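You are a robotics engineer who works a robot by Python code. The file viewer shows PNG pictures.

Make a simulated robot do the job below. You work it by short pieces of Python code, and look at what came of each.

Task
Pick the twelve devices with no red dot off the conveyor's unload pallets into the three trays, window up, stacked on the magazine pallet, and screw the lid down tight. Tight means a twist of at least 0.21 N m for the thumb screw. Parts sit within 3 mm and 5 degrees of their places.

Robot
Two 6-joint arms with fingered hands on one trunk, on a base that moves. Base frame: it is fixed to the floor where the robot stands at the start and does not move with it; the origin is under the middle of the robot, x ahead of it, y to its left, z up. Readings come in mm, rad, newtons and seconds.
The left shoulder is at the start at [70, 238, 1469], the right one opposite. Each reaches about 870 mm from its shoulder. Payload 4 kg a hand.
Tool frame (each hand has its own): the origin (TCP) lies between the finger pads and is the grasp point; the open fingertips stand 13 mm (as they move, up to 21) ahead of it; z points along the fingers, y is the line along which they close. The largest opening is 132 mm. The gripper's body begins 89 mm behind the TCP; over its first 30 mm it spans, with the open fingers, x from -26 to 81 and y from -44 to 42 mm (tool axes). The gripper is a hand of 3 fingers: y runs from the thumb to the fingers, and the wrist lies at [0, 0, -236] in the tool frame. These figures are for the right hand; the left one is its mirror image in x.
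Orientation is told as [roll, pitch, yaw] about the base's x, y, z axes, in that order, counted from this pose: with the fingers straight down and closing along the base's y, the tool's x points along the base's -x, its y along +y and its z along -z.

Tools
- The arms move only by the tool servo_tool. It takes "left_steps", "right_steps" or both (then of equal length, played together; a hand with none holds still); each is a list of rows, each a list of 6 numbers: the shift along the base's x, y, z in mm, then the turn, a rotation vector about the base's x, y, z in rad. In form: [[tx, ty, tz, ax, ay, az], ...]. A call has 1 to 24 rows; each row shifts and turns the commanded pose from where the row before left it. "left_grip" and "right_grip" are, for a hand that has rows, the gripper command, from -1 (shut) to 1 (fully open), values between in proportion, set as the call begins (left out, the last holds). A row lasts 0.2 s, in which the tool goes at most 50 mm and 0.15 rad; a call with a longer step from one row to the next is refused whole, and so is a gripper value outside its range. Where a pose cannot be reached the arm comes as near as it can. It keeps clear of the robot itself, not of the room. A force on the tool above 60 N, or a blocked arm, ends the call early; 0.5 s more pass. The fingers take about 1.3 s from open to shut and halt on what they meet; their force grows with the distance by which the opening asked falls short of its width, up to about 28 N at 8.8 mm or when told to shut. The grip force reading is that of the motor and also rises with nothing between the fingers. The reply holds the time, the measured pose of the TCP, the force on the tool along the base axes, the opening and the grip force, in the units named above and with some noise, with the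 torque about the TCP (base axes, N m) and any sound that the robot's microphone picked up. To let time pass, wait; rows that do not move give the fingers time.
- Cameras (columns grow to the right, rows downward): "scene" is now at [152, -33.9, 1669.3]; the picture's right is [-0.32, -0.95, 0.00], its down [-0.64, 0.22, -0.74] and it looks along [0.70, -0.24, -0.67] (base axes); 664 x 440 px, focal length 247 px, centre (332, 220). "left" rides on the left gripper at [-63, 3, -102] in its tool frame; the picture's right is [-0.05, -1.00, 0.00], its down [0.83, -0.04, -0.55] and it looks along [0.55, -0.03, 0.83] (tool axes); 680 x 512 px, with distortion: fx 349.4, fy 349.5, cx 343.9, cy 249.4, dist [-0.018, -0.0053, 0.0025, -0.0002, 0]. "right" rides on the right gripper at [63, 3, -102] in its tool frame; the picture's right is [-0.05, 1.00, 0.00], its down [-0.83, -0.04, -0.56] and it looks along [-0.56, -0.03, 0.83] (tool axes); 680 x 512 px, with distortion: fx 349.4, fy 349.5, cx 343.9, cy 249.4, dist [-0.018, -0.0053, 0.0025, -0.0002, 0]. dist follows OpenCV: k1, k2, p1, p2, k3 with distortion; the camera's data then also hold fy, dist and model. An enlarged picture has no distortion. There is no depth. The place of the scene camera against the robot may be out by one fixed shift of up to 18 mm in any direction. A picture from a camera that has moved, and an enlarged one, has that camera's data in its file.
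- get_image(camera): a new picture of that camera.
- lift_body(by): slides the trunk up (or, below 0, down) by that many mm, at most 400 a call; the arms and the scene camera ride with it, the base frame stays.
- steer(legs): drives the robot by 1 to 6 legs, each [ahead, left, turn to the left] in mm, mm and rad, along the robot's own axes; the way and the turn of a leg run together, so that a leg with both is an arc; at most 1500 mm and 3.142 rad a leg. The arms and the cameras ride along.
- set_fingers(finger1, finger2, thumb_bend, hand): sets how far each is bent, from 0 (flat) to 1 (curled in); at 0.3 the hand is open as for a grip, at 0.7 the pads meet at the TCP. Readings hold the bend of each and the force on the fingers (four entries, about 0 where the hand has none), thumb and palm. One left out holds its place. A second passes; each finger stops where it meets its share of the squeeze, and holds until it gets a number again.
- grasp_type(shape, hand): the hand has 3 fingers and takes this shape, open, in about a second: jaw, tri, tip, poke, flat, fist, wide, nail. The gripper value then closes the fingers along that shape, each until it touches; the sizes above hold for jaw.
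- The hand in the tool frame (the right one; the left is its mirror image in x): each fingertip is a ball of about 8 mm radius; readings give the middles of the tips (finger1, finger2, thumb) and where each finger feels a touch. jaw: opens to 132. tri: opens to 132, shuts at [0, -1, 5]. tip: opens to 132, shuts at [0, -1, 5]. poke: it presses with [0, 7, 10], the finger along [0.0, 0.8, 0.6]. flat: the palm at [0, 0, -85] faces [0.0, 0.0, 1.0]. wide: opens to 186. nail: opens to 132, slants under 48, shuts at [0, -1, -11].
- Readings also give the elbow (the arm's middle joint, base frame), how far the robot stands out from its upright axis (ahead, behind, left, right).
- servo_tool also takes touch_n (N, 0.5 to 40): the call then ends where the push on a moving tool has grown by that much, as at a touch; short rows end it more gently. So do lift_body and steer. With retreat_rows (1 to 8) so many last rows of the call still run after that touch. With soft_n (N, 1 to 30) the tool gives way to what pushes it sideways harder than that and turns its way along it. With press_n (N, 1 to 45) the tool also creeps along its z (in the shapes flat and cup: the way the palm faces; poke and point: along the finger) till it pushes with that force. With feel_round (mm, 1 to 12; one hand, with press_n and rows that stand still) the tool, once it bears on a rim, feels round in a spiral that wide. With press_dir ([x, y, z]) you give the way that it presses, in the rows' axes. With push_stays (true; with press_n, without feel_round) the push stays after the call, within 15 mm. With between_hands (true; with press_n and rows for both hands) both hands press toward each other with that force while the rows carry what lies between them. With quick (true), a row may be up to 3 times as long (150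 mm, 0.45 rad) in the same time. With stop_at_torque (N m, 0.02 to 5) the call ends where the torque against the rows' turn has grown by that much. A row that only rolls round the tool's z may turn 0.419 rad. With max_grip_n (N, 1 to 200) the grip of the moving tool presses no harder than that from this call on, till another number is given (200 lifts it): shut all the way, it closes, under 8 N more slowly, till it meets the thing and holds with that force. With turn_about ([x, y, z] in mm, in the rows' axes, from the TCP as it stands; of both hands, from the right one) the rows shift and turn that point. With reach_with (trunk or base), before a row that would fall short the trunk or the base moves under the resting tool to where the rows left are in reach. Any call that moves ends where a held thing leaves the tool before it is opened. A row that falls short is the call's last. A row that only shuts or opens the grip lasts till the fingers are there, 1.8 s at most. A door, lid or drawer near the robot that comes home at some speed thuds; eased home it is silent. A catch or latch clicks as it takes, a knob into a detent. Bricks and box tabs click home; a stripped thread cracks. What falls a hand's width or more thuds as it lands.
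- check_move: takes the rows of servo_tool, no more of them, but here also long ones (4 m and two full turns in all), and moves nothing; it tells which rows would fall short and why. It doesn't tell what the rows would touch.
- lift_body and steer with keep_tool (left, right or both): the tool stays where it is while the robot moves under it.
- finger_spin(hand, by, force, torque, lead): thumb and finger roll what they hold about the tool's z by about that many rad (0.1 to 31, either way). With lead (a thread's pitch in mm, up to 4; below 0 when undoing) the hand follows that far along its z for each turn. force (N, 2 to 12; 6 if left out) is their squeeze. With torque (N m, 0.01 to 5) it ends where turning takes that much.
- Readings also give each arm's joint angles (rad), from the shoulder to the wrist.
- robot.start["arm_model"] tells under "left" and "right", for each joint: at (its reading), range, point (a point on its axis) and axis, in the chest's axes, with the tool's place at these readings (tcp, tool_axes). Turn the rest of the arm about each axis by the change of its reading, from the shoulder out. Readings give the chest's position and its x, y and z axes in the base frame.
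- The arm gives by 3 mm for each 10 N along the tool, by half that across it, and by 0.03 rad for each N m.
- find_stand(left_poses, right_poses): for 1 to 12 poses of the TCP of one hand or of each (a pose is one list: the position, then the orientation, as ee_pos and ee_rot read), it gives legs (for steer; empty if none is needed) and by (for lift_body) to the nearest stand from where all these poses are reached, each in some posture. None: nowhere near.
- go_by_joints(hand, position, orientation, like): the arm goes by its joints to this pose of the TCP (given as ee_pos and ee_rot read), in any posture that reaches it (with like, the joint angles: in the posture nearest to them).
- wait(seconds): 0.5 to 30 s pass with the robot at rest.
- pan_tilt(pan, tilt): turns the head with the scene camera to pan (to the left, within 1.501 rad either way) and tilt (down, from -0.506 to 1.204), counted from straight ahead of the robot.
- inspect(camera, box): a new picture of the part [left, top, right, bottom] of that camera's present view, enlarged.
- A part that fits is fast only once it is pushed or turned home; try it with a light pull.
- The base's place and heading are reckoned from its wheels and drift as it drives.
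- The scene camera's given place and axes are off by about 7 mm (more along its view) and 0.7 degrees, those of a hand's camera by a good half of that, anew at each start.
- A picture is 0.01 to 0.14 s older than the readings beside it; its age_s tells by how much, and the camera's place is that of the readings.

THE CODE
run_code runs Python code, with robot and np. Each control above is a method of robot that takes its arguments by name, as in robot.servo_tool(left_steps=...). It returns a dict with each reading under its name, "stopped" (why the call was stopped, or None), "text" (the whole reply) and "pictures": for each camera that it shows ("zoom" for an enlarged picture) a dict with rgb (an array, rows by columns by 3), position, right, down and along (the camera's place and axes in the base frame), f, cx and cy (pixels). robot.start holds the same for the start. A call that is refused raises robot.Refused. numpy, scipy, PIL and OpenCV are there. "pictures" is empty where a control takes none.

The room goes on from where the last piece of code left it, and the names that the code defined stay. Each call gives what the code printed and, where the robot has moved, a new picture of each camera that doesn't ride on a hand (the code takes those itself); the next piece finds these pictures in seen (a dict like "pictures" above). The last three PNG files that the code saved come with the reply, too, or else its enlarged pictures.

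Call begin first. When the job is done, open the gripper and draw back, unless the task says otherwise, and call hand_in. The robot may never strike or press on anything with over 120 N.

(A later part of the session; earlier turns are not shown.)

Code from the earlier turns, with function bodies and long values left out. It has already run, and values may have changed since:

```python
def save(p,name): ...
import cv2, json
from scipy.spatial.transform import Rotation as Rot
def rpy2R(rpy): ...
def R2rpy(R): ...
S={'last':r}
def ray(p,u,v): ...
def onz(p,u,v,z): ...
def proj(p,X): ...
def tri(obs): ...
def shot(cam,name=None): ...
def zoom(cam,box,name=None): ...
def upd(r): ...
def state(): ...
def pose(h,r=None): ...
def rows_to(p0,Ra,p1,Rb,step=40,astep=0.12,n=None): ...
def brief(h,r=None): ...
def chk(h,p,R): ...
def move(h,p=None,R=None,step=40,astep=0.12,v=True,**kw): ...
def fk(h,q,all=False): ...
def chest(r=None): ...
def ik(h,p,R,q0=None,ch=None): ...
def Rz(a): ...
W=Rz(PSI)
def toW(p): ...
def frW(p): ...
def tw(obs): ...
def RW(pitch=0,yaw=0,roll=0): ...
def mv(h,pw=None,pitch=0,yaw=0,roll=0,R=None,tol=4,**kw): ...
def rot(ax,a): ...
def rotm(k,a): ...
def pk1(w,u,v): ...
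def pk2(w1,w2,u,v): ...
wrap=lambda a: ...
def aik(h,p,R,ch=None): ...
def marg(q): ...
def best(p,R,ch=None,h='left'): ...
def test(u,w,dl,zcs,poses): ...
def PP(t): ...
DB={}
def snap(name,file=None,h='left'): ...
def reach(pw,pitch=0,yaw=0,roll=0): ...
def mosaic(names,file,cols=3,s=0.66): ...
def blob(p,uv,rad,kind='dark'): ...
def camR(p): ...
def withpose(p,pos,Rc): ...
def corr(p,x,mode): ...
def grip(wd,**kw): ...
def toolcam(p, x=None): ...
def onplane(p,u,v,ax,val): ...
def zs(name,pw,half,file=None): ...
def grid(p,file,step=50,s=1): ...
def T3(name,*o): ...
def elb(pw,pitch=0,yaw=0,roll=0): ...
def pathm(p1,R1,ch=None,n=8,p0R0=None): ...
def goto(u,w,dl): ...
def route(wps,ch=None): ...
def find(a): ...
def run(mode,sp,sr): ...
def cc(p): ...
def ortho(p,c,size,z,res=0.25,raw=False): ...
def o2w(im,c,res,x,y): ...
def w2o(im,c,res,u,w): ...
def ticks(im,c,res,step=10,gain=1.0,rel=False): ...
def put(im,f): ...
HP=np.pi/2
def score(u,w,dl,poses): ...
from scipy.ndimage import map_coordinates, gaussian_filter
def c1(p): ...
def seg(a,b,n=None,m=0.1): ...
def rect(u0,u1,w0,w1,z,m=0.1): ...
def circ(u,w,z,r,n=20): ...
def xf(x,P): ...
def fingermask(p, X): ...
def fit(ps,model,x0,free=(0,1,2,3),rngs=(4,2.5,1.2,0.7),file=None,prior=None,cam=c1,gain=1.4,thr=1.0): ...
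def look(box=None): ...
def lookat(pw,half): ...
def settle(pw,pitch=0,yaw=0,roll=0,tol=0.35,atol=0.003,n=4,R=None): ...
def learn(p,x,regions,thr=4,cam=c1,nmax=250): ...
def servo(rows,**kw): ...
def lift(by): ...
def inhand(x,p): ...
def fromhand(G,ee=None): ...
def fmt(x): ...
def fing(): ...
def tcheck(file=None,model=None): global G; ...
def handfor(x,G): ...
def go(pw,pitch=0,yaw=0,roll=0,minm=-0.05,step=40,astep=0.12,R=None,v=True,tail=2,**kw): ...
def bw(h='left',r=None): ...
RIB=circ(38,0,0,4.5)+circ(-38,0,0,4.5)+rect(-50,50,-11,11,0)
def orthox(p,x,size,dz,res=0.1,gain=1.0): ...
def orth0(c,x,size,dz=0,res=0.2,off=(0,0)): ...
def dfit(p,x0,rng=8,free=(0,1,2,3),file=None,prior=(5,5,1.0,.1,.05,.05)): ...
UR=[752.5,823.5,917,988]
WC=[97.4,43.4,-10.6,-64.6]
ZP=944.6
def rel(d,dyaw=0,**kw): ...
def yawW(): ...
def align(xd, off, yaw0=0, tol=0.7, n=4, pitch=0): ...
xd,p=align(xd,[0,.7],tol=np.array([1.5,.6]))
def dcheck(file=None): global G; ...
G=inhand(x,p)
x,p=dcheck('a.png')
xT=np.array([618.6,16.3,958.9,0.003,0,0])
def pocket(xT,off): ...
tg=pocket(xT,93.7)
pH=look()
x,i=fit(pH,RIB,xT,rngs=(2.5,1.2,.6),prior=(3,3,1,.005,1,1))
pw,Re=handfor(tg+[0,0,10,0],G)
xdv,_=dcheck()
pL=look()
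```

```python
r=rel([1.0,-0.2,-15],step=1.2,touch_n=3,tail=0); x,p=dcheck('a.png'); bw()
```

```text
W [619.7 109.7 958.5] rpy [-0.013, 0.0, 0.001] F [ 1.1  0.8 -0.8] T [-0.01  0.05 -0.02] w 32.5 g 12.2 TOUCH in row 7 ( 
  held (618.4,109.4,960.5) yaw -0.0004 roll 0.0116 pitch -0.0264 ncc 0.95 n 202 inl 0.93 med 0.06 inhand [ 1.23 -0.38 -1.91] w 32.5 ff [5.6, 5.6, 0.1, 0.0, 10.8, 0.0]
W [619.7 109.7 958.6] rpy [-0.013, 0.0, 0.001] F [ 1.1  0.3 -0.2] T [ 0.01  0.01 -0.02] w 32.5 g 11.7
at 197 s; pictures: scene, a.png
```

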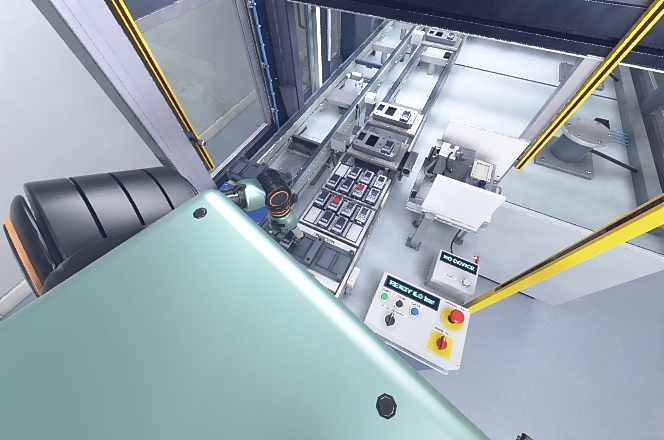

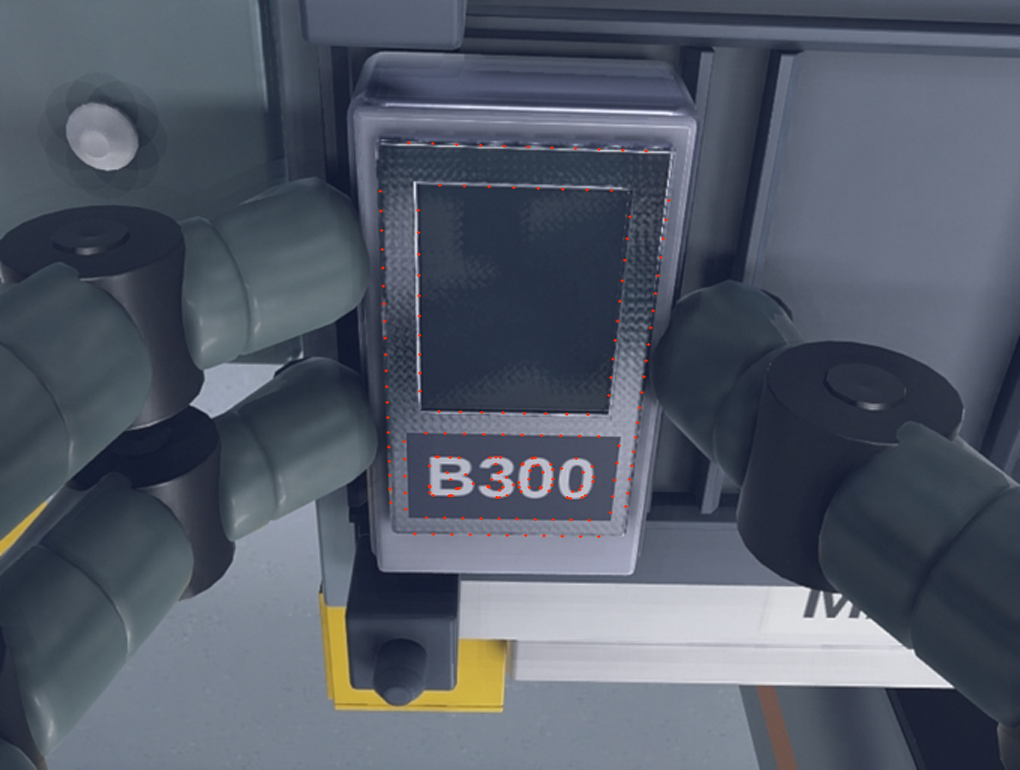

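```python
z=look([260,80,440,215]); put(np.clip(np.asarray(z['rgb'])*1.6,0,255).astype(np.uint8),'a.png')
z=look([255,235,435,370]); put(np.clip(np.asarray(z['rgb'])*1.4,0,255).astype(np.uint8),'b.png')
sc=shot('scene'); uv=proj(sc,frW([618,110,945]))[0]; print(uv)
zoom('scene',[uv[0]-30,uv[1]-22,uv[0]+30,uv[1]+22],'c.png')
```

```text
[288.89 240.09]
at 197 s; pictures: a.png, b.png, c.png
```

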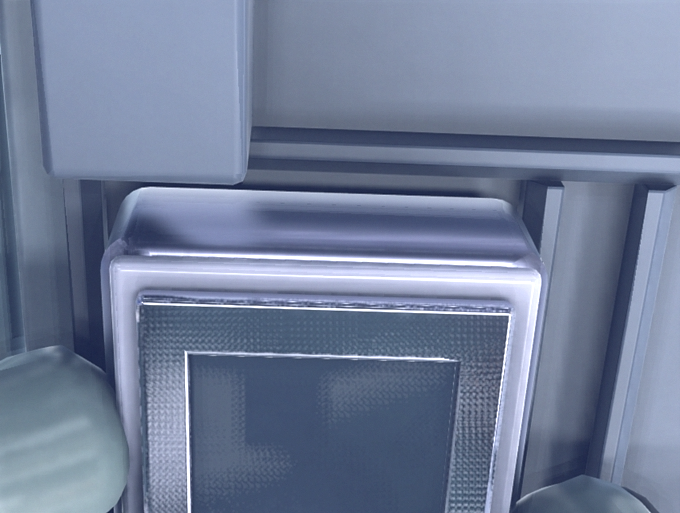

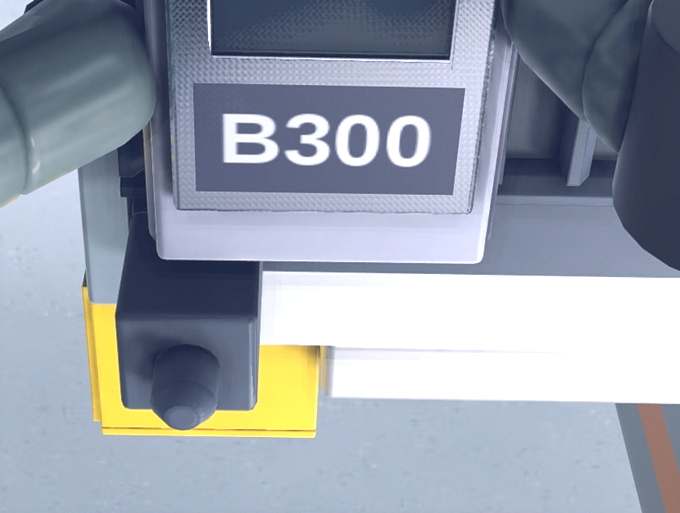

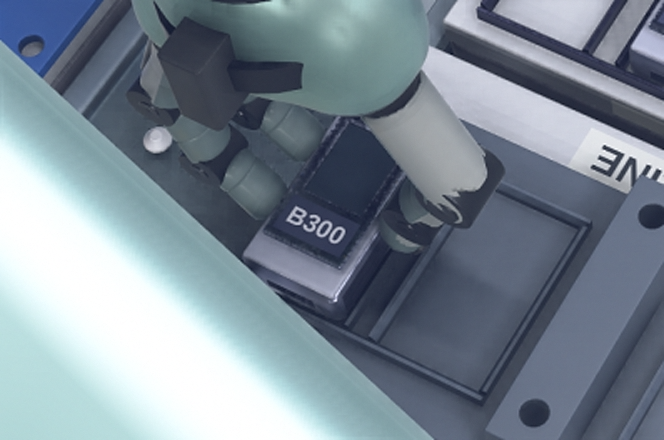

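```python
z=look([260,80,440,215]); c=c1(z); print('cam',toW(c['position']))
for nme,(u,v) in dict(wall_out_bot=(400,131),wall_out_top=(400,145),wall_in_top=(400,160),wall_in=(400,175),dev_bot=(400,194),dev_top=(400,262),Lwall_out=(65,200),Lwall_mid=(82,200),Lwall_in=(104,200),Rwall_in=(523,200),Rwall_mid=(547,200),Rwall_out=(561,200),devL=(128,195),devR=(515,205)).items():
    print(nme,[toW(onz(c,u,v,zz))[:2].round(1).tolist() for zz in((936,941) if nme!='dev_top' else (956,958))])
z=look([255,235,435,370]); c=c1(z)
for nme,(u,v) in dict(floor_wall=(530,158),w2=(530,185),w3=(530,195),w4=(530,204),edge=(530,277),devnear=(330,262)).items():
    print(nme,[toW(onz(c,u,v,zz))[:2].round(1).tolist() for zz in((936,941) if nme!='devnear' else (956,958))])
print(S['last']['text'])
```

```text
cam [ 681.48  113.65 1058.19]
wall_out_bot [[654.2, 102.6], [655.3, 103.1]]
wall_out_top [[653.0, 102.5], [654.2, 103.0]]
wall_in_top [[651.7, 102.4], [652.9, 102.9]]
wall_in [[650.4, 102.3], [651.7, 102.8]]
dev_bot [[648.7, 102.2], [650.0, 102.6]]
dev_top [[648.8, 103.6], [649.4, 103.8]]
Lwall_out [[646.9, 132.8], [648.3, 132.0]]
Lwall_mid [[647.0, 131.2], [648.4, 130.5]]
Lwall_in [[647.0, 129.2], [648.5, 128.6]]
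Rwall_in [[648.6, 90.8], [650.0, 91.7]]
Rwall_mid [[648.7, 88.6], [650.0, 89.6]]
Rwall_out [[648.8, 87.3], [650.1, 88.4]]
devL [[647.6, 127.0], [649.0, 126.5]]
devR [[648.1, 91.5], [649.5, 92.4]]
floor_wall [[585.2, 83.8], [589.1, 85.0]]
w2 [[581.0, 83.3], [585.1, 84.5]]
w3 [[579.5, 83.1], [583.7, 84.3]]
w4 [[578.1, 82.9], [582.3, 84.2]]
edge [[566.0, 81.3], [570.7, 82.7]]
devnear [[586.5, 107.9], [588.3, 108.0]]
time_s: 197.1
left_ee_pos: [627.0, -53.9, 958.6]
left_ee_rot: [-0.013, 0.0, -0.26]
left_ft_force: [1.1, 0.0, -0.2]
left_mean force: [0.51, 0.34, -0.05]
left_torque: [0.01, 0.01, -0.02]
left_width: 32.5
left_grip_force: 11.7
left_shape: jaw
left_bend: [0.61, 0.61, 0.6]
left_finger forces: [5.6, 5.6, 0.1, 0.0, 10.8, 0.0]
left_fingertips: [[-11.7, 22.8, 4.0], [11.6, 23.3, 5.0], [0.0, -24.5, 3.7]]
left_touch: [[-12.2, 18.4, 4.0], [10.5, 18.0, 4.4], [0.3, -18.0, 5.3]]
left_joint angles: [-0.492, 0.89, 0.0, 1.918, 0.798, -1.306, 2.115]
left_elbow: [403.1, 152.1, 1294.0]
right_ee_pos: [227.5, -682.3, 1000.6]
right_ee_rot: [-0.002, -0.003, -0.533]
right_ft_force: [-0.2, -0.2, -0.2]
right_mean force: [-0.09, -0.18, -0.15]
right_torque: [0.0, -0.03, -0.03]
right_width: 25.8
right_grip_force: 0.1
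right_shape: jaw
right_bend: [0.62, 0.62, 0.62]
right_finger forces: [0.0, 0.0, 0.1, 0.1, 0.0, 0.0]
right_fingertips: [[12.1, 20.5, 5.3], [-12.5, 20.6, 4.5], [-0.6, -22.0, 4.6]]
right_joint angles: [-0.511, 0.602, 0.0, 2.243, 0.515, -1.63, -1.206]
right_elbow: [-85.7, -611.9, 1243.7]
trunk travel left (down, up): [-934.0, 6.0]
robot x, y, heading: [159.0, -268.8, -0.534]
stands out: [382.0, 262.0, 563.0, 494.0]
chest position: [158.9, -268.5, 1488.8]
chest axes: [[0.8626, -0.5059, -0.0007], [0.5059, 0.8626, -0.0004], [0.0008, 0.0, 1.0]]
head pan, tilt: [0.752, 1.0]
stops so far: 1
at 197 s; pictures: 330_zoom.png, 331_zoom.png
```

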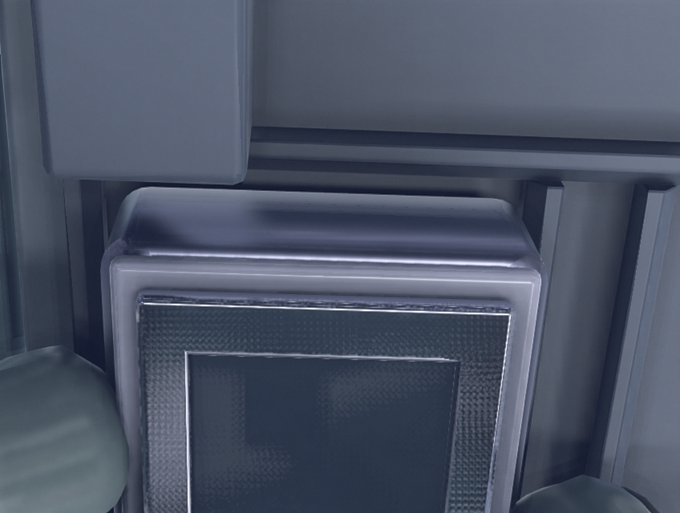

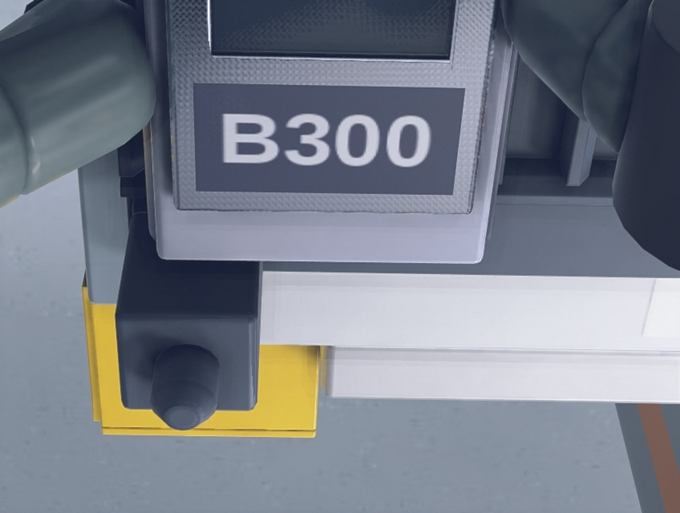

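```python
rel([-0.8,0.4,0.5],step=1); dcheck()
for k in range(6):
    r=rel([0,0,-1.2],step=.6,tail=3); x,p=dcheck(); F=toW(S['last']['left_mean force']); print('   meanF',F)
    if F[2]>2: break
z=look([260,80,440,215]); put(np.clip(np.asarray(z['rgb'])*1.6,0,255).astype(np.uint8),'a.png')
```

```text
W [618.8 111.1 960.1] rpy [-0.013, 0.001, 0.001] F [ 0.2  0.3 -1. ] T [0.   0.02 0.01] w 32.3 g 12.1  
  held (617.8,110.9,962.0) yaw 0.0031 roll 0.0084 pitch -0.0132 ncc 0.96 n 200 inl 0.93 med 0.05 inhand [ 1.15 -0.3  -1.88] w 32.3 ff [4.9, 5.7, 0.0, 0.1, 10.2, 0.0]
W [617.2 111.5 957.9] rpy [-0.013, 0.0, 0.001] F [-0.1 -0.3 -1. ] T [ 0.03 -0.03 -0.01] w 32.3 g 12.2  
  held (616.0,111.2,959.7) yaw 0.0023 roll 0.0094 pitch -0.0133 ncc 0.96 n 202 inl 0.93 med 0.05 inhand [ 1.23 -0.31 -1.77] w 32.3 ff [4.9, 5.8, 0.0, 0.0, 10.3, 0.0]
   meanF [-0.01 -0.09 -0.37]
W [617.9 111.2 957.5] rpy [-0.013, 0.0, 0.001] F [-0.8  0.4 -0.8] T [-0.02 -0.01 -0.01] w 32.3 g 12.5  
  held (616.6,110.9,959.2) yaw 0.0036 roll 0.0090 pitch -0.0123 ncc 0.97 n 201 inl 0.93 med 0.05 inhand [ 1.26 -0.3  -1.69] w 32.3 ff [4.9, 5.7, 0.0, 0.1, 10.2, 0.0]
   meanF [ 0.47  0.4  -0.16]
W [619.1 111.5 954.4] rpy [-0.013, 0.0, 0.001] F [ 0.5 -0.6  0.6] T [-0.01  0.01  0.  ] w 32.3 g 12.1  
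  held (617.9,111.2,956.2) yaw 0.0031 roll 0.0078 pitch -0.0105 ncc 0.95 n 202 inl 0.94 med 0.05 inhand [ 1.25 -0.3  -1.78] w 32.3 ff [5.2, 5.8, 0.1, 0.0, 10.5, 0.1]
   meanF [0.12 0.52 0.79]
W [619.4 111.2 953.9] rpy [-0.011, 0.0, 0.001] F [0.3 1.  4.3] T [-0.   -0.02 -0.01] w 32.6 g 11.9  
  held (617.9,109.9,956.9) yaw 0.0097 roll -0.0003 pitch -0.0091 ncc 0.94 n 203 inl 0.94 med 0.06 inhand [ 1.67 -0.14 -1.8 ] w 33.0 ff [5.7, 6.6, 0.1, 0.0, 11.3, 0.0]
   meanF [-0.1   1.09  3.76]
at 206 s; pictures: scene, a.png
```

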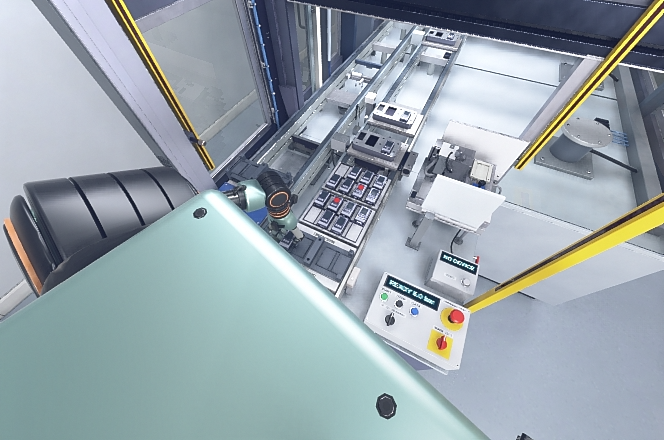

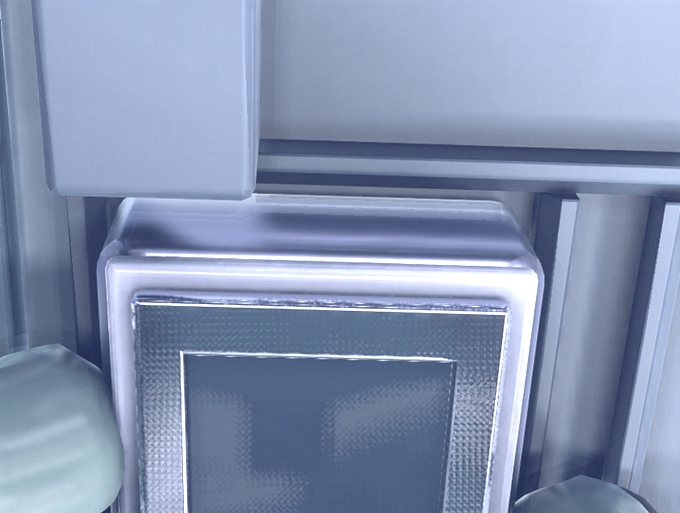

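```python
grip(42); bw()
rel([0,0,25],step=6); state()
p=look(); x,i=dfit(p,[618,110.5,956,0],free=range(6),file='a.png',prior=(5,5,3,.1,.1,.1)); print(fmt(x),i)
put(orthox(c1(p),np.r_[x[:2],941,x[3],0,0],(100,70),0,res=.14,gain=1.4),'b.png')
```

```text
W [620.1 109.8 954.8] rpy [-0.013, 0.0, 0.001] F [ 0.1  0.8 -0.1] T [-0.02  0.   -0.01] w 41.7 g 0.1  
W [620.2 111.3 979.7] rpy [-0.013, 0.0, 0.001] F [-0.5  0.2  0.5] T [-0.01 -0.    0.03] w 42.0 g 0.0  
(618.0,110.9,955.9) yaw 0.0056 roll 0.0092 pitch 0.0016 ncc 0.89 n 190 inl 0.84 med 0.11
at 209 s; pictures: scene, a.png, b.png
```

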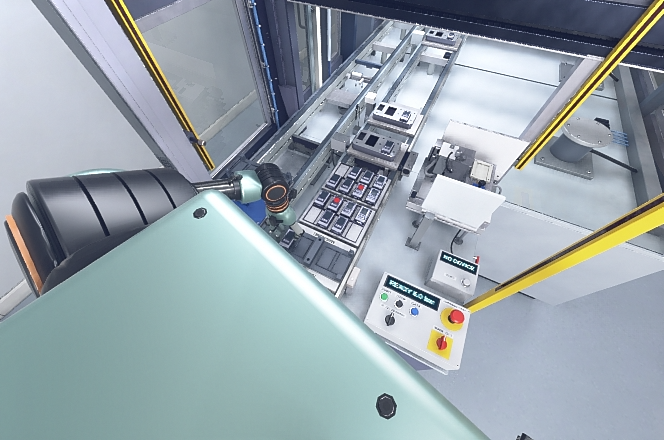

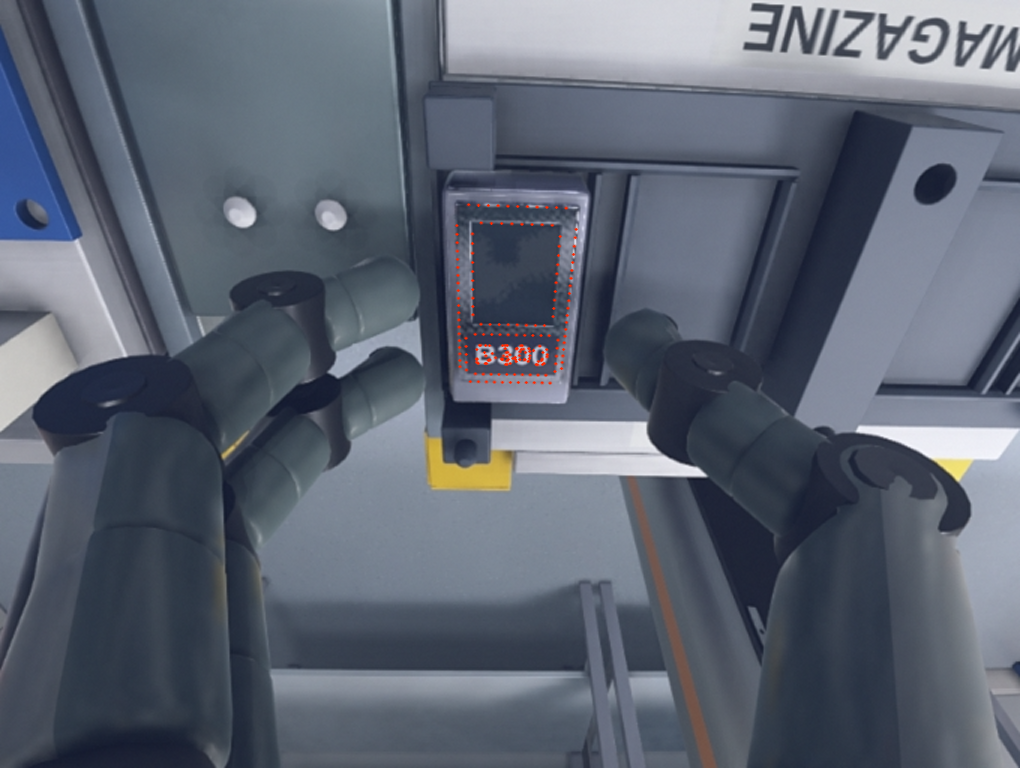

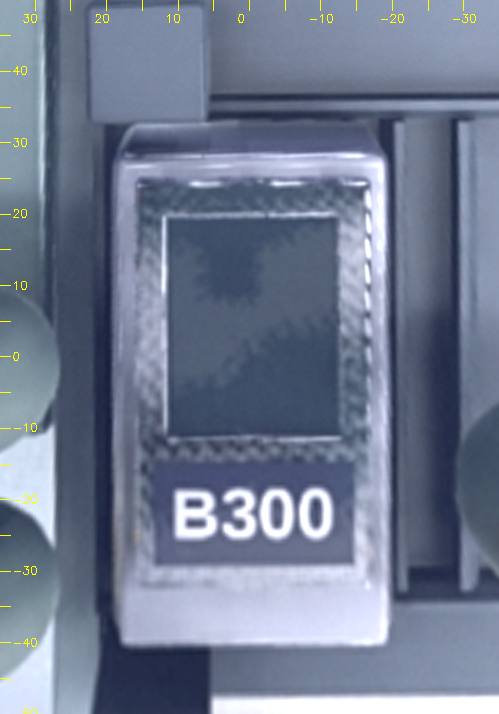

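```python
def cur(): return toW(pose('left')[0])
def red(p,x):
    c=c1(p); uv=proj(c,xf(x,np.array([[u,w,0.] for u in(6,10,14) for w in(-3,0,3)]))).round().astype(int); im=np.asarray(p['rgb']).astype(float)
    v=im[np.clip(uv[:,1],0,im.shape[0]-1),np.clip(uv[:,0],0,im.shape[1]-1)].mean(0); return v[0]-(v[1]+v[2])/2
def pick(row,col,mode,pitch=0,op=None,file=None):
    global G
    yaw0=0 if mode=='W' else -HP; op=op or (37 if mode=='W' else 68)
    x0=np.array([UR[row],WC[col],ZP,0,0,0]); 
    go([x0[0],x0[1],975],pitch=pitch,yaw=yaw0,v=False); grip(op,max_grip_n=12); state()
    p=lookat(x0[:3],170); xd,i=dfit(p,x0); print('found',fmt(xd),i,'red',round(red(p,xd)))
    assert float(i.split()[1])>.7 and red(p,xd)<30 and abs(xd[2]-ZP)<3
    off=np.array([0,.6]) if mode=='W' else np.array([.5,0])
    off=off+[4.6*np.sin(pitch),0]
    go([xd[0]+off[0],xd[1]+off[1],958],pitch=pitch,yaw=yaw0+xd[3],step=8,v=False)
    xd,p=align(xd,off,yaw0,tol=np.array([2,.8]) if mode=='W' else np.array([1.2,1.2]))
    zt=xd[2]-(1.8 if mode=='W' else 1.0)
    for k in range(3):
        r=rel([0,0,zt-cur()[2]],step=1.5,touch_n=3,tail=1); state()
        p=lookat(xd[:3],170); x,i=dfit(p,xd,file=file); G=inhand(x,p); print('  at',fmt(x),i,'inhand',G[0],'ff',S['last']['left_finger forces'])
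        if G[0][2]<0.4: break
        e=x[:2]+off-cur()[:2]; rel([e[0]*.7,e[1]*.7,1],v=False)
    assert G[0][2]<0.6,'not deep enough'
    grip(0,max_grip_n=12); dcheck()
    rel([0,0,10],step=2,touch_n=6,v=False); assert not S['last']['stopped']
    rel([0,0,35],step=12,v=False); x,p=dcheck(file)
    assert G[0][2]<1.5 and x[2]>975 and S['last']['left_width']>25
def place(xT,off,mode,file=None,lowfile=None):
    global G
    tg=pocket(xT,off); tg[2]=xT[2]-2.8
    pw,Re=handfor(tg+[0,0,35,0],G); go(pw,R=Re,step=30,v=False)
    pw,Re=handfor(tg+[0,0,9,0],G); go(pw,R=Re,step=8,v=False)
    for k in range(3):
        x,p=dcheck(); e=tg[:2]-x[:2]
        if np.abs(e).max()<.8: break
        rel([e[0]*.7,e[1]*.7,0],v=False)
    if lowfile: put(orthox(c1(look()),np.r_[tg[:2],xT[2]-17.8,tg[3],0,0],(100,100),0,res=.14,gain=1.4),lowfile)
    return tg,x
def seat(tg,x,mode,file=None):
    global G
    for k in range(5):
        r=rel([0,0,tg[2]-x[2]-2.5],step=1.2,touch_n=3,tail=1); x,p=dcheck()
        if x[2]-tg[2]<2.0: break
        e=tg[:2]-x[:2]; print('  early touch, err',e); rel([e[0]*.7,e[1]*.7,0.3],v=False); x,p=dcheck()
    assert x[2]-tg[2]<2.0,'not seated'
    grip(42 if mode=='W' else 70); rel([0,0,25],step=6,v=False); state()
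    p=lookat(tg[:3],230); x,i=dfit(p,tg,free=range(6),file=file,prior=(5,5,3,.1,.1,.1)); print('SEATED',fmt(x),i,'dev from target',(x[:3]-tg[:3]).round(1))
    return x
xT=np.array([618.5,16.3,958.8,0.003,0,0])
go([640,100,1000],v=False); go([740,50,1000],v=False)
pick(0,1,'W',file='a.png')
print(chk('left',frW([619,-78,991]),RW()))
```

```text
found (750.7,42.4,942.2) yaw -0.0057 roll 0.0000 pitch 0.0000 ncc 0.94 n 200 inl 0.92 med 0.08 red -16
  dev (752.0,42.2,943.0) yaw -0.0072 roll 0.0000 pitch 0.0000 ncc 0.95 n 202 inl 0.95 med 0.08 err [-0.5  1. ] 0.001
  dev (750.1,42.9,943.7) yaw -0.0079 roll 0.0000 pitch 0.0000 ncc 0.95 n 198 inl 0.95 med 0.07 err [-0.5  0.3] 0.0
W [750.3  43.5 941.3] rpy [0.0, 0.001, -0.008] F [0.1 1.3 1. ] T [ 0.01  0.01 -0.01] w 34.6 g 0.0  
  at (750.4,43.4,943.7) yaw -0.0049 roll 0.0000 pitch 0.0000 ncc 0.94 n 193 inl 0.89 med 0.05 inhand [-0.09 -0.06 -2.25] ff [0.0, 0.0, 0.0, 0.1, 1.2, 0.0]
  held (750.7,42.9,944.5) yaw -0.0048 roll 0.0071 pitch -0.0093 ncc 0.94 n 187 inl 0.96 med 0.05 inhand [-0.3  -0.32 -3.28] w 30.9 ff [5.8, 5.8, 0.0, 0.0, 11.5, 0.1]
  held (751.7,40.0,989.6) yaw -0.0033 roll 0.0051 pitch -0.0135 ncc 0.95 n 198 inl 0.94 med 0.05 inhand [-0.4  -0.25 -3.46] w 31.2 ff [5.8, 5.8, 0.0, 0.0, 11.6, 0.0]
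every row is in reach
left fingertips at the last pose, as now bent (base frame): [[596.0, -212.0, 987.0], [573.0, -207.0, 987.0], [572.0, -255.0, 988.0]]
at 226 s; pictures: scene, a.png
```

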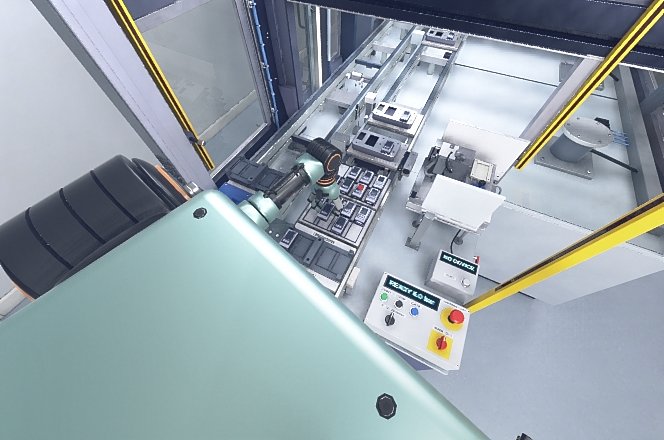

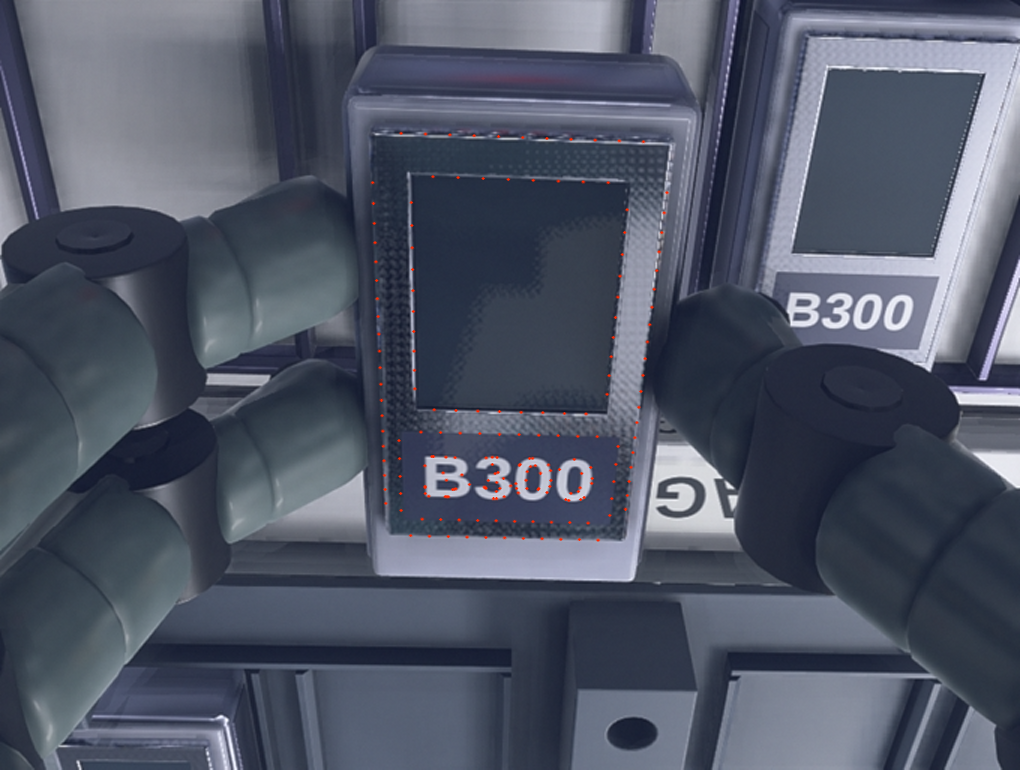

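```python
tg,x=place(xT,-94.3,'W',lowfile='a.png'); print(tg)
```

```text
held (618.9,-76.6,966.5) yaw 0.0045 roll -0.0025 pitch -0.0065 ncc 0.95 n 198 inl 0.96 med 0.06 inhand [-0.16 -0.31 -3.15] w 30.9 ff [5.8, 5.8, 0.0, 0.1, 11.6, 0.0]
  held (619.1,-78.5,966.3) yaw 0.0052 roll -0.0051 pitch -0.0046 ncc 0.95 n 191 inl 0.95 med 0.05 inhand [-0.06 -0.33 -2.98] w 30.9 ff [5.7, 5.8, 0.0, 0.0, 11.6, 0.1]
[618.78 -78.   956.     0.  ]
at 231 s; pictures: scene, a.png
```

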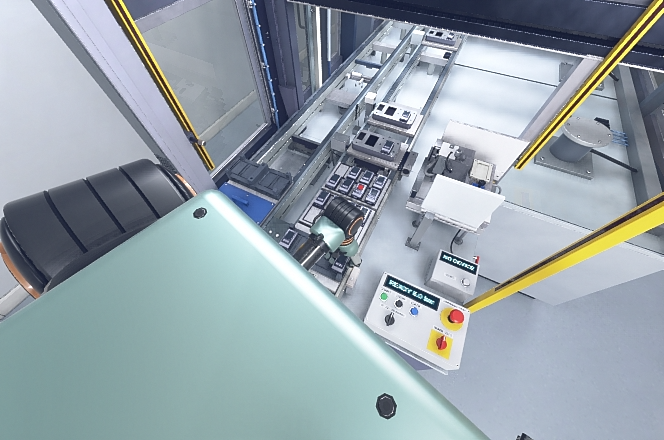

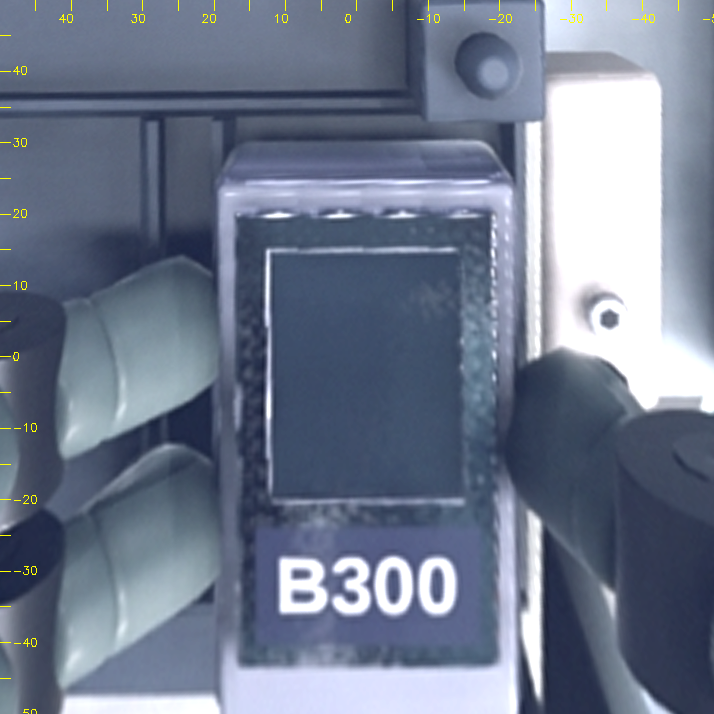

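```python
def pocketmodel(ou=36.0,ow=22.0):
    m=[]
    for d,z in((0,0),(1.5,0),(3,-1.5),(3,-5),(0,-5)):
        for s in(1,-1):
            m+=seg((s*(ou-d),-18,z),(s*(ou-d),18,z),n=18,m=0)+seg((-32,s*(ow-d),z),(32,s*(ow-d),z),n=33,m=0)
    return m
PM=pocketmodel(); PMP=np.array([a for a,_ in PM]); PMT=np.array([b for _,b in PM])
def occl(c,X,boxes):
    o=np.array(c['position']); bad=np.zeros(len(X),bool)
    for x,lo,hi in boxes:
        Rx=W@Rot.from_euler('xyz',[x[4],x[5],x[3]]).as_matrix(); a=Rx.T@(o-frW(x[:3])); b=(X-frW(x[:3]))@Rx; d=b-a; d[np.abs(d)<1e-9]=1e-9
        t1=(np.array(lo)-a)/d; t2=(np.array(hi)-a)/d; tn=np.minimum(t1,t2).max(1); tf=np.maximum(t1,t2).min(1)
        bad|=(tn<tf)&(tn<0.998)&(tf>0)
    return bad
def devbox(x): return (np.r_[x,np.zeros(6-len(x))],(-32,-18,-20),(32,18,0))
def findpocket(p,xT,off,devs=(),rng=3.5,file=None):
    c=c1(p); x=np.r_[pocket(xT,off)[:2],xT[2]-17.8,xT[3],0,0]
    boxes=[devbox(d) for d in devs]+[(xT,(-52,-12,-23),(52,12,0))]+[(xT,(su*44-8,sw*109-8,-23),(su*44+8,sw*109+8,0)) for su in(1,-1) for sw in(1,-1)]
    boxes+=[(x,(s*34.5-1.3,-22,-5),(s*34.5+1.3,22,-1.7)) for s in(1,-1)]+[(x,(-33,s*20.5-1.3,-5),(33,s*20.5+1.3,-1.7)) for s in(1,-1)]
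    X=xf(x,PMP); ok=~occl(c,X,boxes)&~fingermask(c,X); g=gaussian_filter(np.log(np.asarray(p['rgb']).astype(float).mean(2)+10),0.7); out=[];info=''
    for ax in(0,1):
        k=ok&(np.abs(PMT[:,ax])<.5); n=np.eye(3)[ax]; ds=np.arange(-rng,rng+.01,.1); sc=[]
        for d in ds:
            a=proj(c,xf(x,PMP[k]+n*(d+.15))); b=proj(c,xf(x,PMP[k]+n*(d-.15)))
            sc.append(np.minimum(np.abs(map_coordinates(g,a.T[::-1],order=1,mode='nearest')-map_coordinates(g,b.T[::-1],order=1,mode='nearest')),.15).mean() if k.any() else 0)
        sc=gaussian_filter(np.array(sc),1.5); j=sc.argmax(); out.append(ds[j]); far=np.abs(ds-ds[j])>.9
        info+=f' ax{ax}: n {k.sum()} d {ds[j]:.1f} ratio {sc[j]/max(sc[far].max(),1e-6):.2f}'
    x[:3]=toW(xf(x,np.array([[out[0],out[1],0]]))[0])
    if file:
        im=np.clip(cv2.resize(np.asarray(p['rgb']).astype(np.float32),None,fx=1.5,fy=1.5,interpolation=cv2.INTER_CUBIC)*1.5,0,255).astype(np.uint8)
        for u,v in proj(c,xf(x,PMP[ok][::2])): cv2.circle(im,(int((u*1.5+.25)*16),int((v*1.5+.25)*16)),12,(255,40,0),-1,cv2.LINE_AA,4)
        put(im,file)
    return x,info
for off in(94.5,44.5,-44.5,-94.5): print(off,findpocket(DB['T1'],xT,off)[1])
print('pL',findpocket(pL,xT,94.5,[xdv])[1],findpocket(pL,xT,44.5,[xdv])[1])
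x,p=dcheck(); xp,i=findpocket(p,xT,-94.5,[x],file='a.png'); print(fmt(xp),i)
print(findpocket(look(),xT,-44.5,[x])[1])
```

```text
94.5  ax0: n 57 d -0.1 ratio 1.13 ax1: n 196 d 1.7 ratio 1.24
44.5  ax0: n 87 d -0.1 ratio 1.33 ax1: n 212 d 0.2 ratio 1.45
-44.5  ax0: n 80 d -0.1 ratio 1.19 ax1: n 247 d 0.2 ratio 1.24
-94.5  ax0: n 102 d -0.5 ratio 1.12 ax1: n 253 d -1.3 ratio 1.09
pL  ax0: n 48 d 0.7 ratio 1.27 ax1: n 29 d -2.5 ratio 1.10  ax0: n 76 d 0.5 ratio 1.23 ax1: n 164 d -1.7 ratio 1.36
  held (619.0,-78.6,966.3) yaw 0.0050 roll -0.0053 pitch -0.0037 ncc 0.95 n 193 inl 0.94 med 0.06 inhand [-0.05 -0.34 -2.95] w 30.9 ff [5.8, 5.7, 0.1, 0.1, 11.6, 0.0]
(615.3,-79.8,941.0) yaw 0.0030 roll 0.0000 pitch 0.0000  ax0: n 49 d -3.5 ratio 1.04 ax1: n 19 d -1.6 ratio 1.61
 ax0: n 72 d -0.1 ratio 1.27 ax1: n 93 d -0.2 ratio 1.63
at 232 s; pictures: scene, a.png
```

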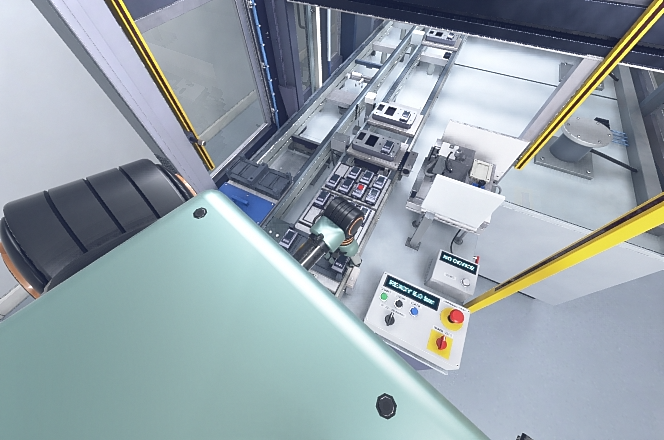

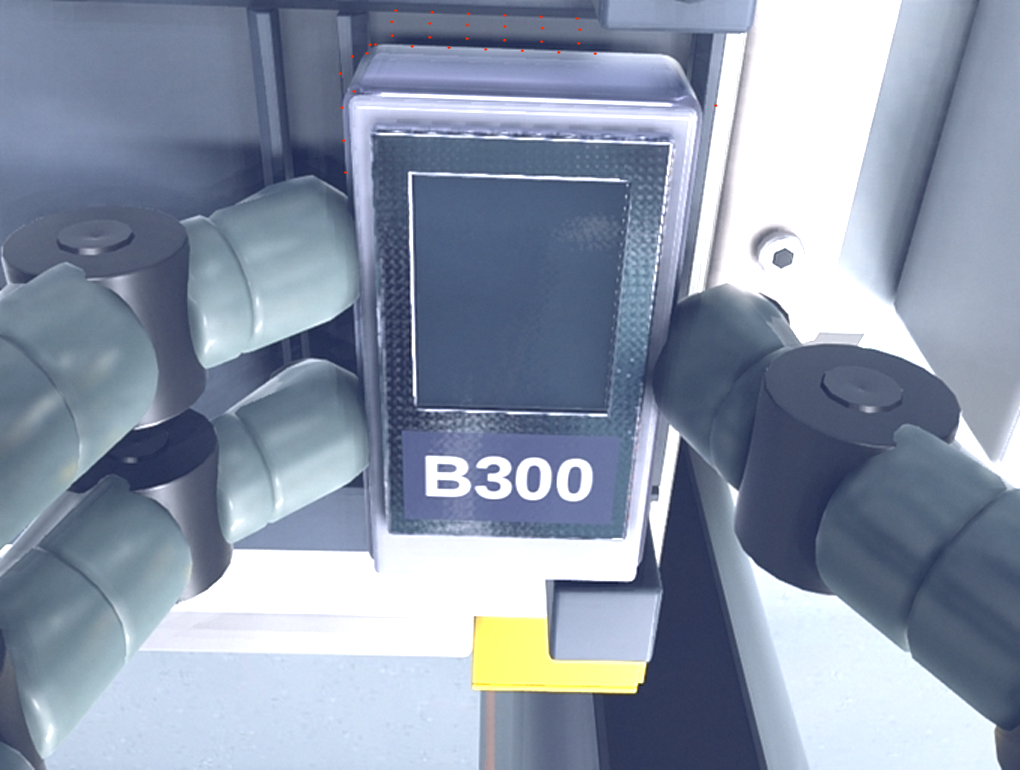

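```python
tg[:2]=[618.9,-79.5]
rel([0,-0.9,0],v=False); x,p=dcheck()
d2=seat(tg,x,'W',file='a.png')
go([640,-60,1005],v=False); go([760,20,1010],yaw=-.8,v=False); go([UR[1],WC[0],1000],yaw=-HP); print(S['last']['left_joint angles'])
grip(68,max_grip_n=12); go([UR[1],WC[0],975],yaw=-HP); state()
p=lookat([UR[1],WC[0],ZP],210); xd,i=dfit(p,[UR[1],WC[0],ZP,0],file='b.png'); print(fmt(xd),i); fing()
```

```text
held (618.7,-79.6,965.2) yaw 0.0047 roll -0.0059 pitch -0.0051 ncc 0.95 n 193 inl 0.94 med 0.05 inhand [-0.05 -0.33 -2.95] w 30.9 ff [5.8, 5.8, 0.0, 0.0, 11.5, 0.0]
W [617.7 -79.6 953.9] rpy [-0.006, 0.01, 0.001] F [-0.2 -0.1  0.1] T [ 0.01 -0.02 -0.01] w 30.9 g 12.0 TOUCH in row 10  
  held (618.1,-79.9,957.3) yaw 0.0042 roll 0.0011 pitch -0.0177 ncc 0.96 n 198 inl 0.92 med 0.05 inhand [-0.28 -0.33 -3.38] w 30.9 ff [5.9, 5.8, 0.0, 0.0, 11.6, 0.0]
SEATED (617.7,-80.3,956.4) yaw 0.0077 roll 0.0000 pitch 0.0107 ncc 0.93 n 201 inl 0.95 med 0.08 dev from target [-1.2 -0.8  0.4]
W [ 823.1   97.5 1001.6] rpy [-0.003, -0.001, -1.573] F [-0.  -0.3  0.3] T [0.01 0.   0.  ] w 41.7 g 0.1  
[0.316, 0.553, 0.0, 1.299, 0.525, -1.655, 0.126]
W [822.3  97.6 974.2] rpy [0.002, 0.002, -1.571] F [ 1.   0.3 -0.1] T [0.02 0.03 0.04] w 67.2 g 0.0  
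(821.2,97.2,941.8) yaw -0.0015 roll 0.0000 pitch 0.0000 ncc 0.92 n 196 inl 0.91 med 0.09
   tips [[-13.1, 41.7, 5.2], [11.3, 40.9, 4.8], [-0.5, -42.5, 3.9]] ff [0.0, 0.1, 0.1, 0.1, 0.1, 0.0]
at 247 s; pictures: scene, a.png, b.png
```

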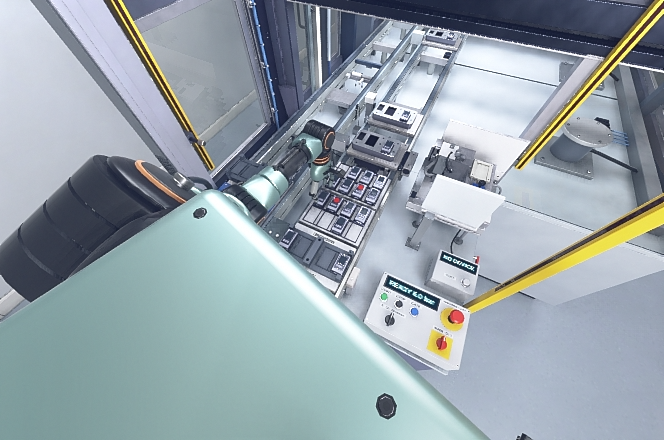

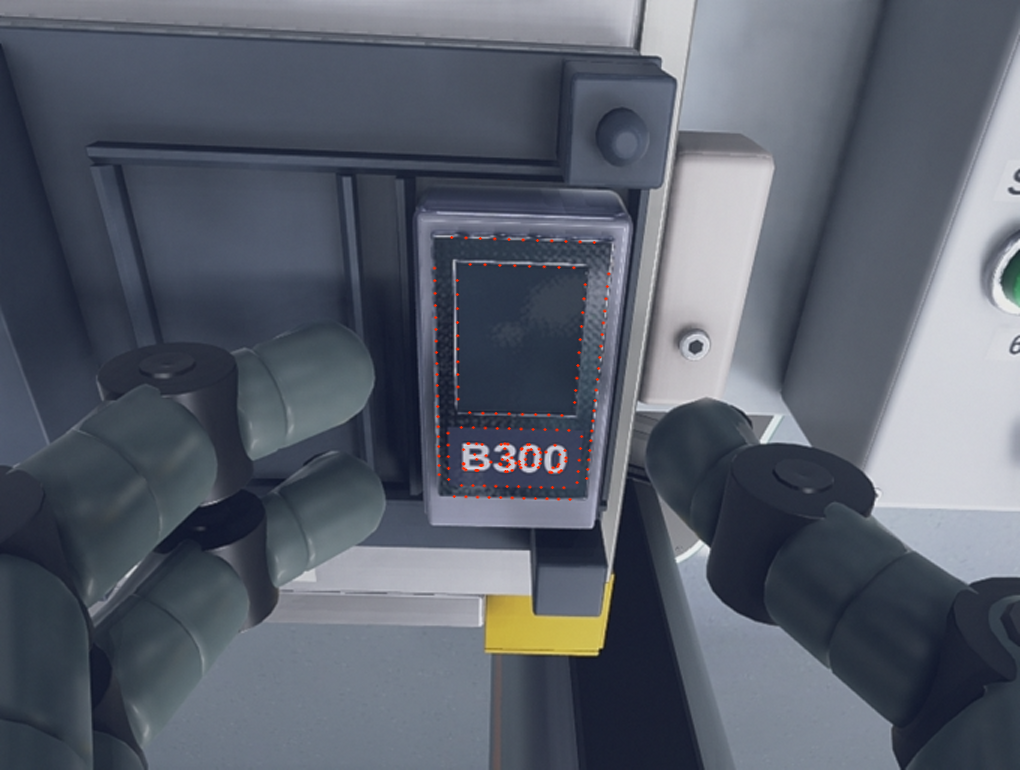

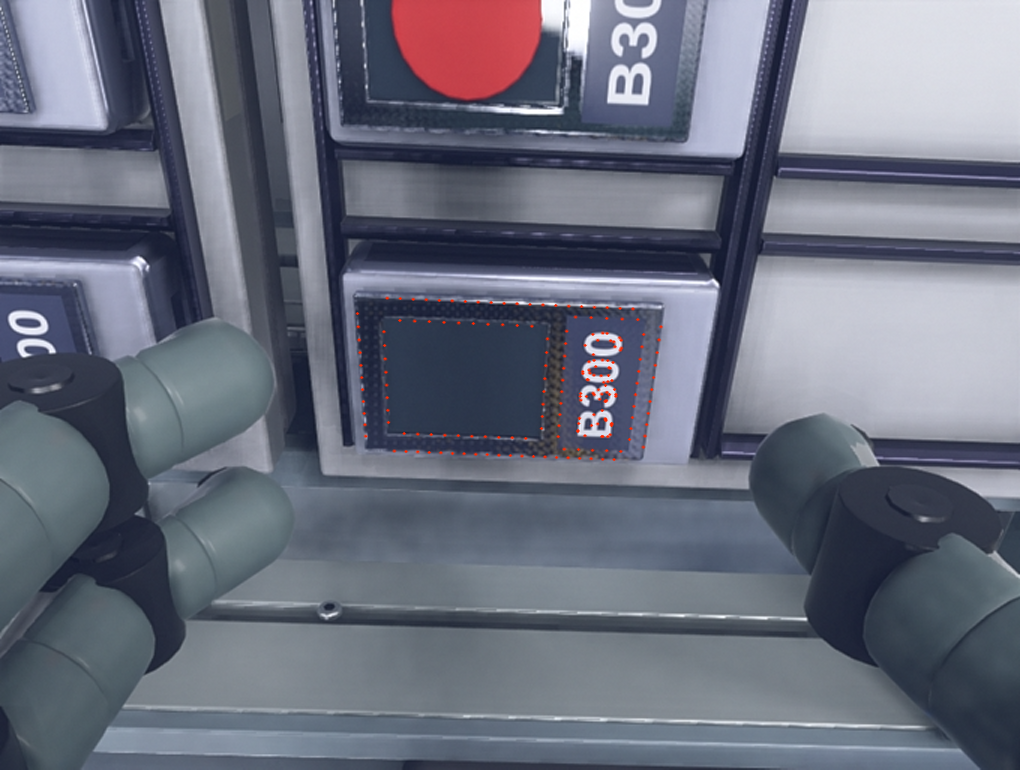

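```python
def pick(row,col,mode,pitch=0,op=None,file=None,zt0=None):
    global G
    yaw0=0 if mode=='W' else -HP; op=op or (37 if mode=='W' else 68)
    x0=np.array([UR[row],WC[col],ZP,0,0,0]); 
    go([x0[0],x0[1],975],pitch=pitch,yaw=yaw0,v=False); grip(op,max_grip_n=12); state()
    p=lookat(x0[:3],170); xd,i=dfit(p,x0); print('found',fmt(xd),i,'red',round(red(p,xd)))
    assert float(i.split()[1])>.7 and red(p,xd)<30 and abs(xd[2]-ZP)<4
    off=np.array([0,.6]) if mode=='W' else np.array([.5,0])
    off=off+[4.6*np.sin(pitch),0]
    go([xd[0]+off[0],xd[1]+off[1],958],pitch=pitch,yaw=yaw0+xd[3],step=8,v=False)
    xd,p=align(xd,off,yaw0,tol=np.array([2,.8]) if mode=='W' else np.array([1.2,1.0]))
    zt=xd[2]-(zt0 or (1.4 if mode=='W' else 1.0))
    for k in range(3):
        r=rel([0,0,zt-cur()[2]],step=1.5,touch_n=3,tail=1); state()
        p=lookat(xd[:3],170); x,i=dfit(p,xd,file=file); G=inhand(x,p); print('  at',fmt(x),i,'inhand',G[0],'ff',S['last']['left_finger forces'])
        e=x[:2]+off-cur()[:2]
        if G[0][2]<0.2 and (mode=='W' or abs(e[1])<1.6): break
        rel([e[0]*.7,e[1]*.7,1 if r['stopped'] else 0],v=False); zt=x[2]-1.2
    assert G[0][2]<0.6,'not deep enough'
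    grip(0,max_grip_n=12); dcheck()
    rel([0,0,10],step=2,touch_n=6,v=False); assert not S['last']['stopped']
    rel([0,0,35],step=12,v=False); x,p=dcheck(file)
    assert G[0][2]<1.5 and x[2]>975 and S['last']['left_width']>25
pick(1,0,'L',file='a.png')
print(pathm(frW([619,61,991]),RW(0,-HP)))
tg,x=place(xT,45,'L',lowfile='b.png'); print(tg)
```

```text
found (821.2,97.1,942.1) yaw -0.0022 roll 0.0000 pitch 0.0000 ncc 0.94 n 196 inl 0.89 med 0.07 red -20
  dev (822.6,96.9,942.6) yaw -0.0039 roll 0.0000 pitch 0.0000 ncc 0.94 n 197 inl 0.94 med 0.07 err [0.2 0.1] -0.004
W [821.8  98.  942.6] rpy [0.002, 0.002, -1.573] F [-0.1  0.5 -0.5] T [-0.01 -0.02  0.01] w 67.2 g 0.1  
  at (821.9,97.3,943.4) yaw -0.0040 roll 0.0000 pitch 0.0000 ncc 0.95 n 195 inl 0.91 med 0.07 inhand [-0.83  0.23 -0.58] ff [0.0, 0.0, 0.0, 0.0, 0.0, 0.1]
  held (821.7,96.8,944.3) yaw 0.0068 roll -0.0196 pitch 0.0172 ncc 0.94 n 199 inl 0.96 med 0.06 inhand [-1.5  -0.01 -1.51] w 58.6 ff [5.8, 5.8, 0.0, 0.0, 11.5, 0.1]
  held (821.7,95.8,989.0) yaw 0.0050 roll -0.0164 pitch 0.0131 ncc 0.95 n 197 inl 0.98 med 0.05 inhand [-1.53 -0.1  -1.47] w 58.6 ff [5.9, 5.8, 0.0, 0.0, 11.4, 0.0]
[0.37 0.36 0.36 0.37 0.39 0.41 0.44 0.46]
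  held (619.2,60.8,965.5) yaw -0.0026 roll 0.0249 pitch -0.0087 ncc 0.97 n 196 inl 0.94 med 0.06 inhand [-1.15 -0.22 -0.98] w 58.5 ff [5.7, 5.8, 0.1, 0.0, 11.1, 0.1]
  held (617.4,61.3,965.0) yaw -0.0048 roll 0.0239 pitch -0.0109 ncc 0.96 n 199 inl 0.97 med 0.05 inhand [-1.25 -0.2  -1.15] w 58.5 ff [5.7, 5.9, 0.0, 0.0, 11.3, 0.0]
  held (617.2,62.5,964.2) yaw -0.0038 roll 0.0246 pitch -0.0107 ncc 0.96 n 198 inl 0.96 med 0.06 inhand [-1.26 -0.2  -1.14] w 58.5 ff [5.7, 5.8, 0.1, 0.1, 11.2, 0.0]
[618.37  61.3  956.     0.  ]
at 265 s; pictures: scene, a.png, b.png
```

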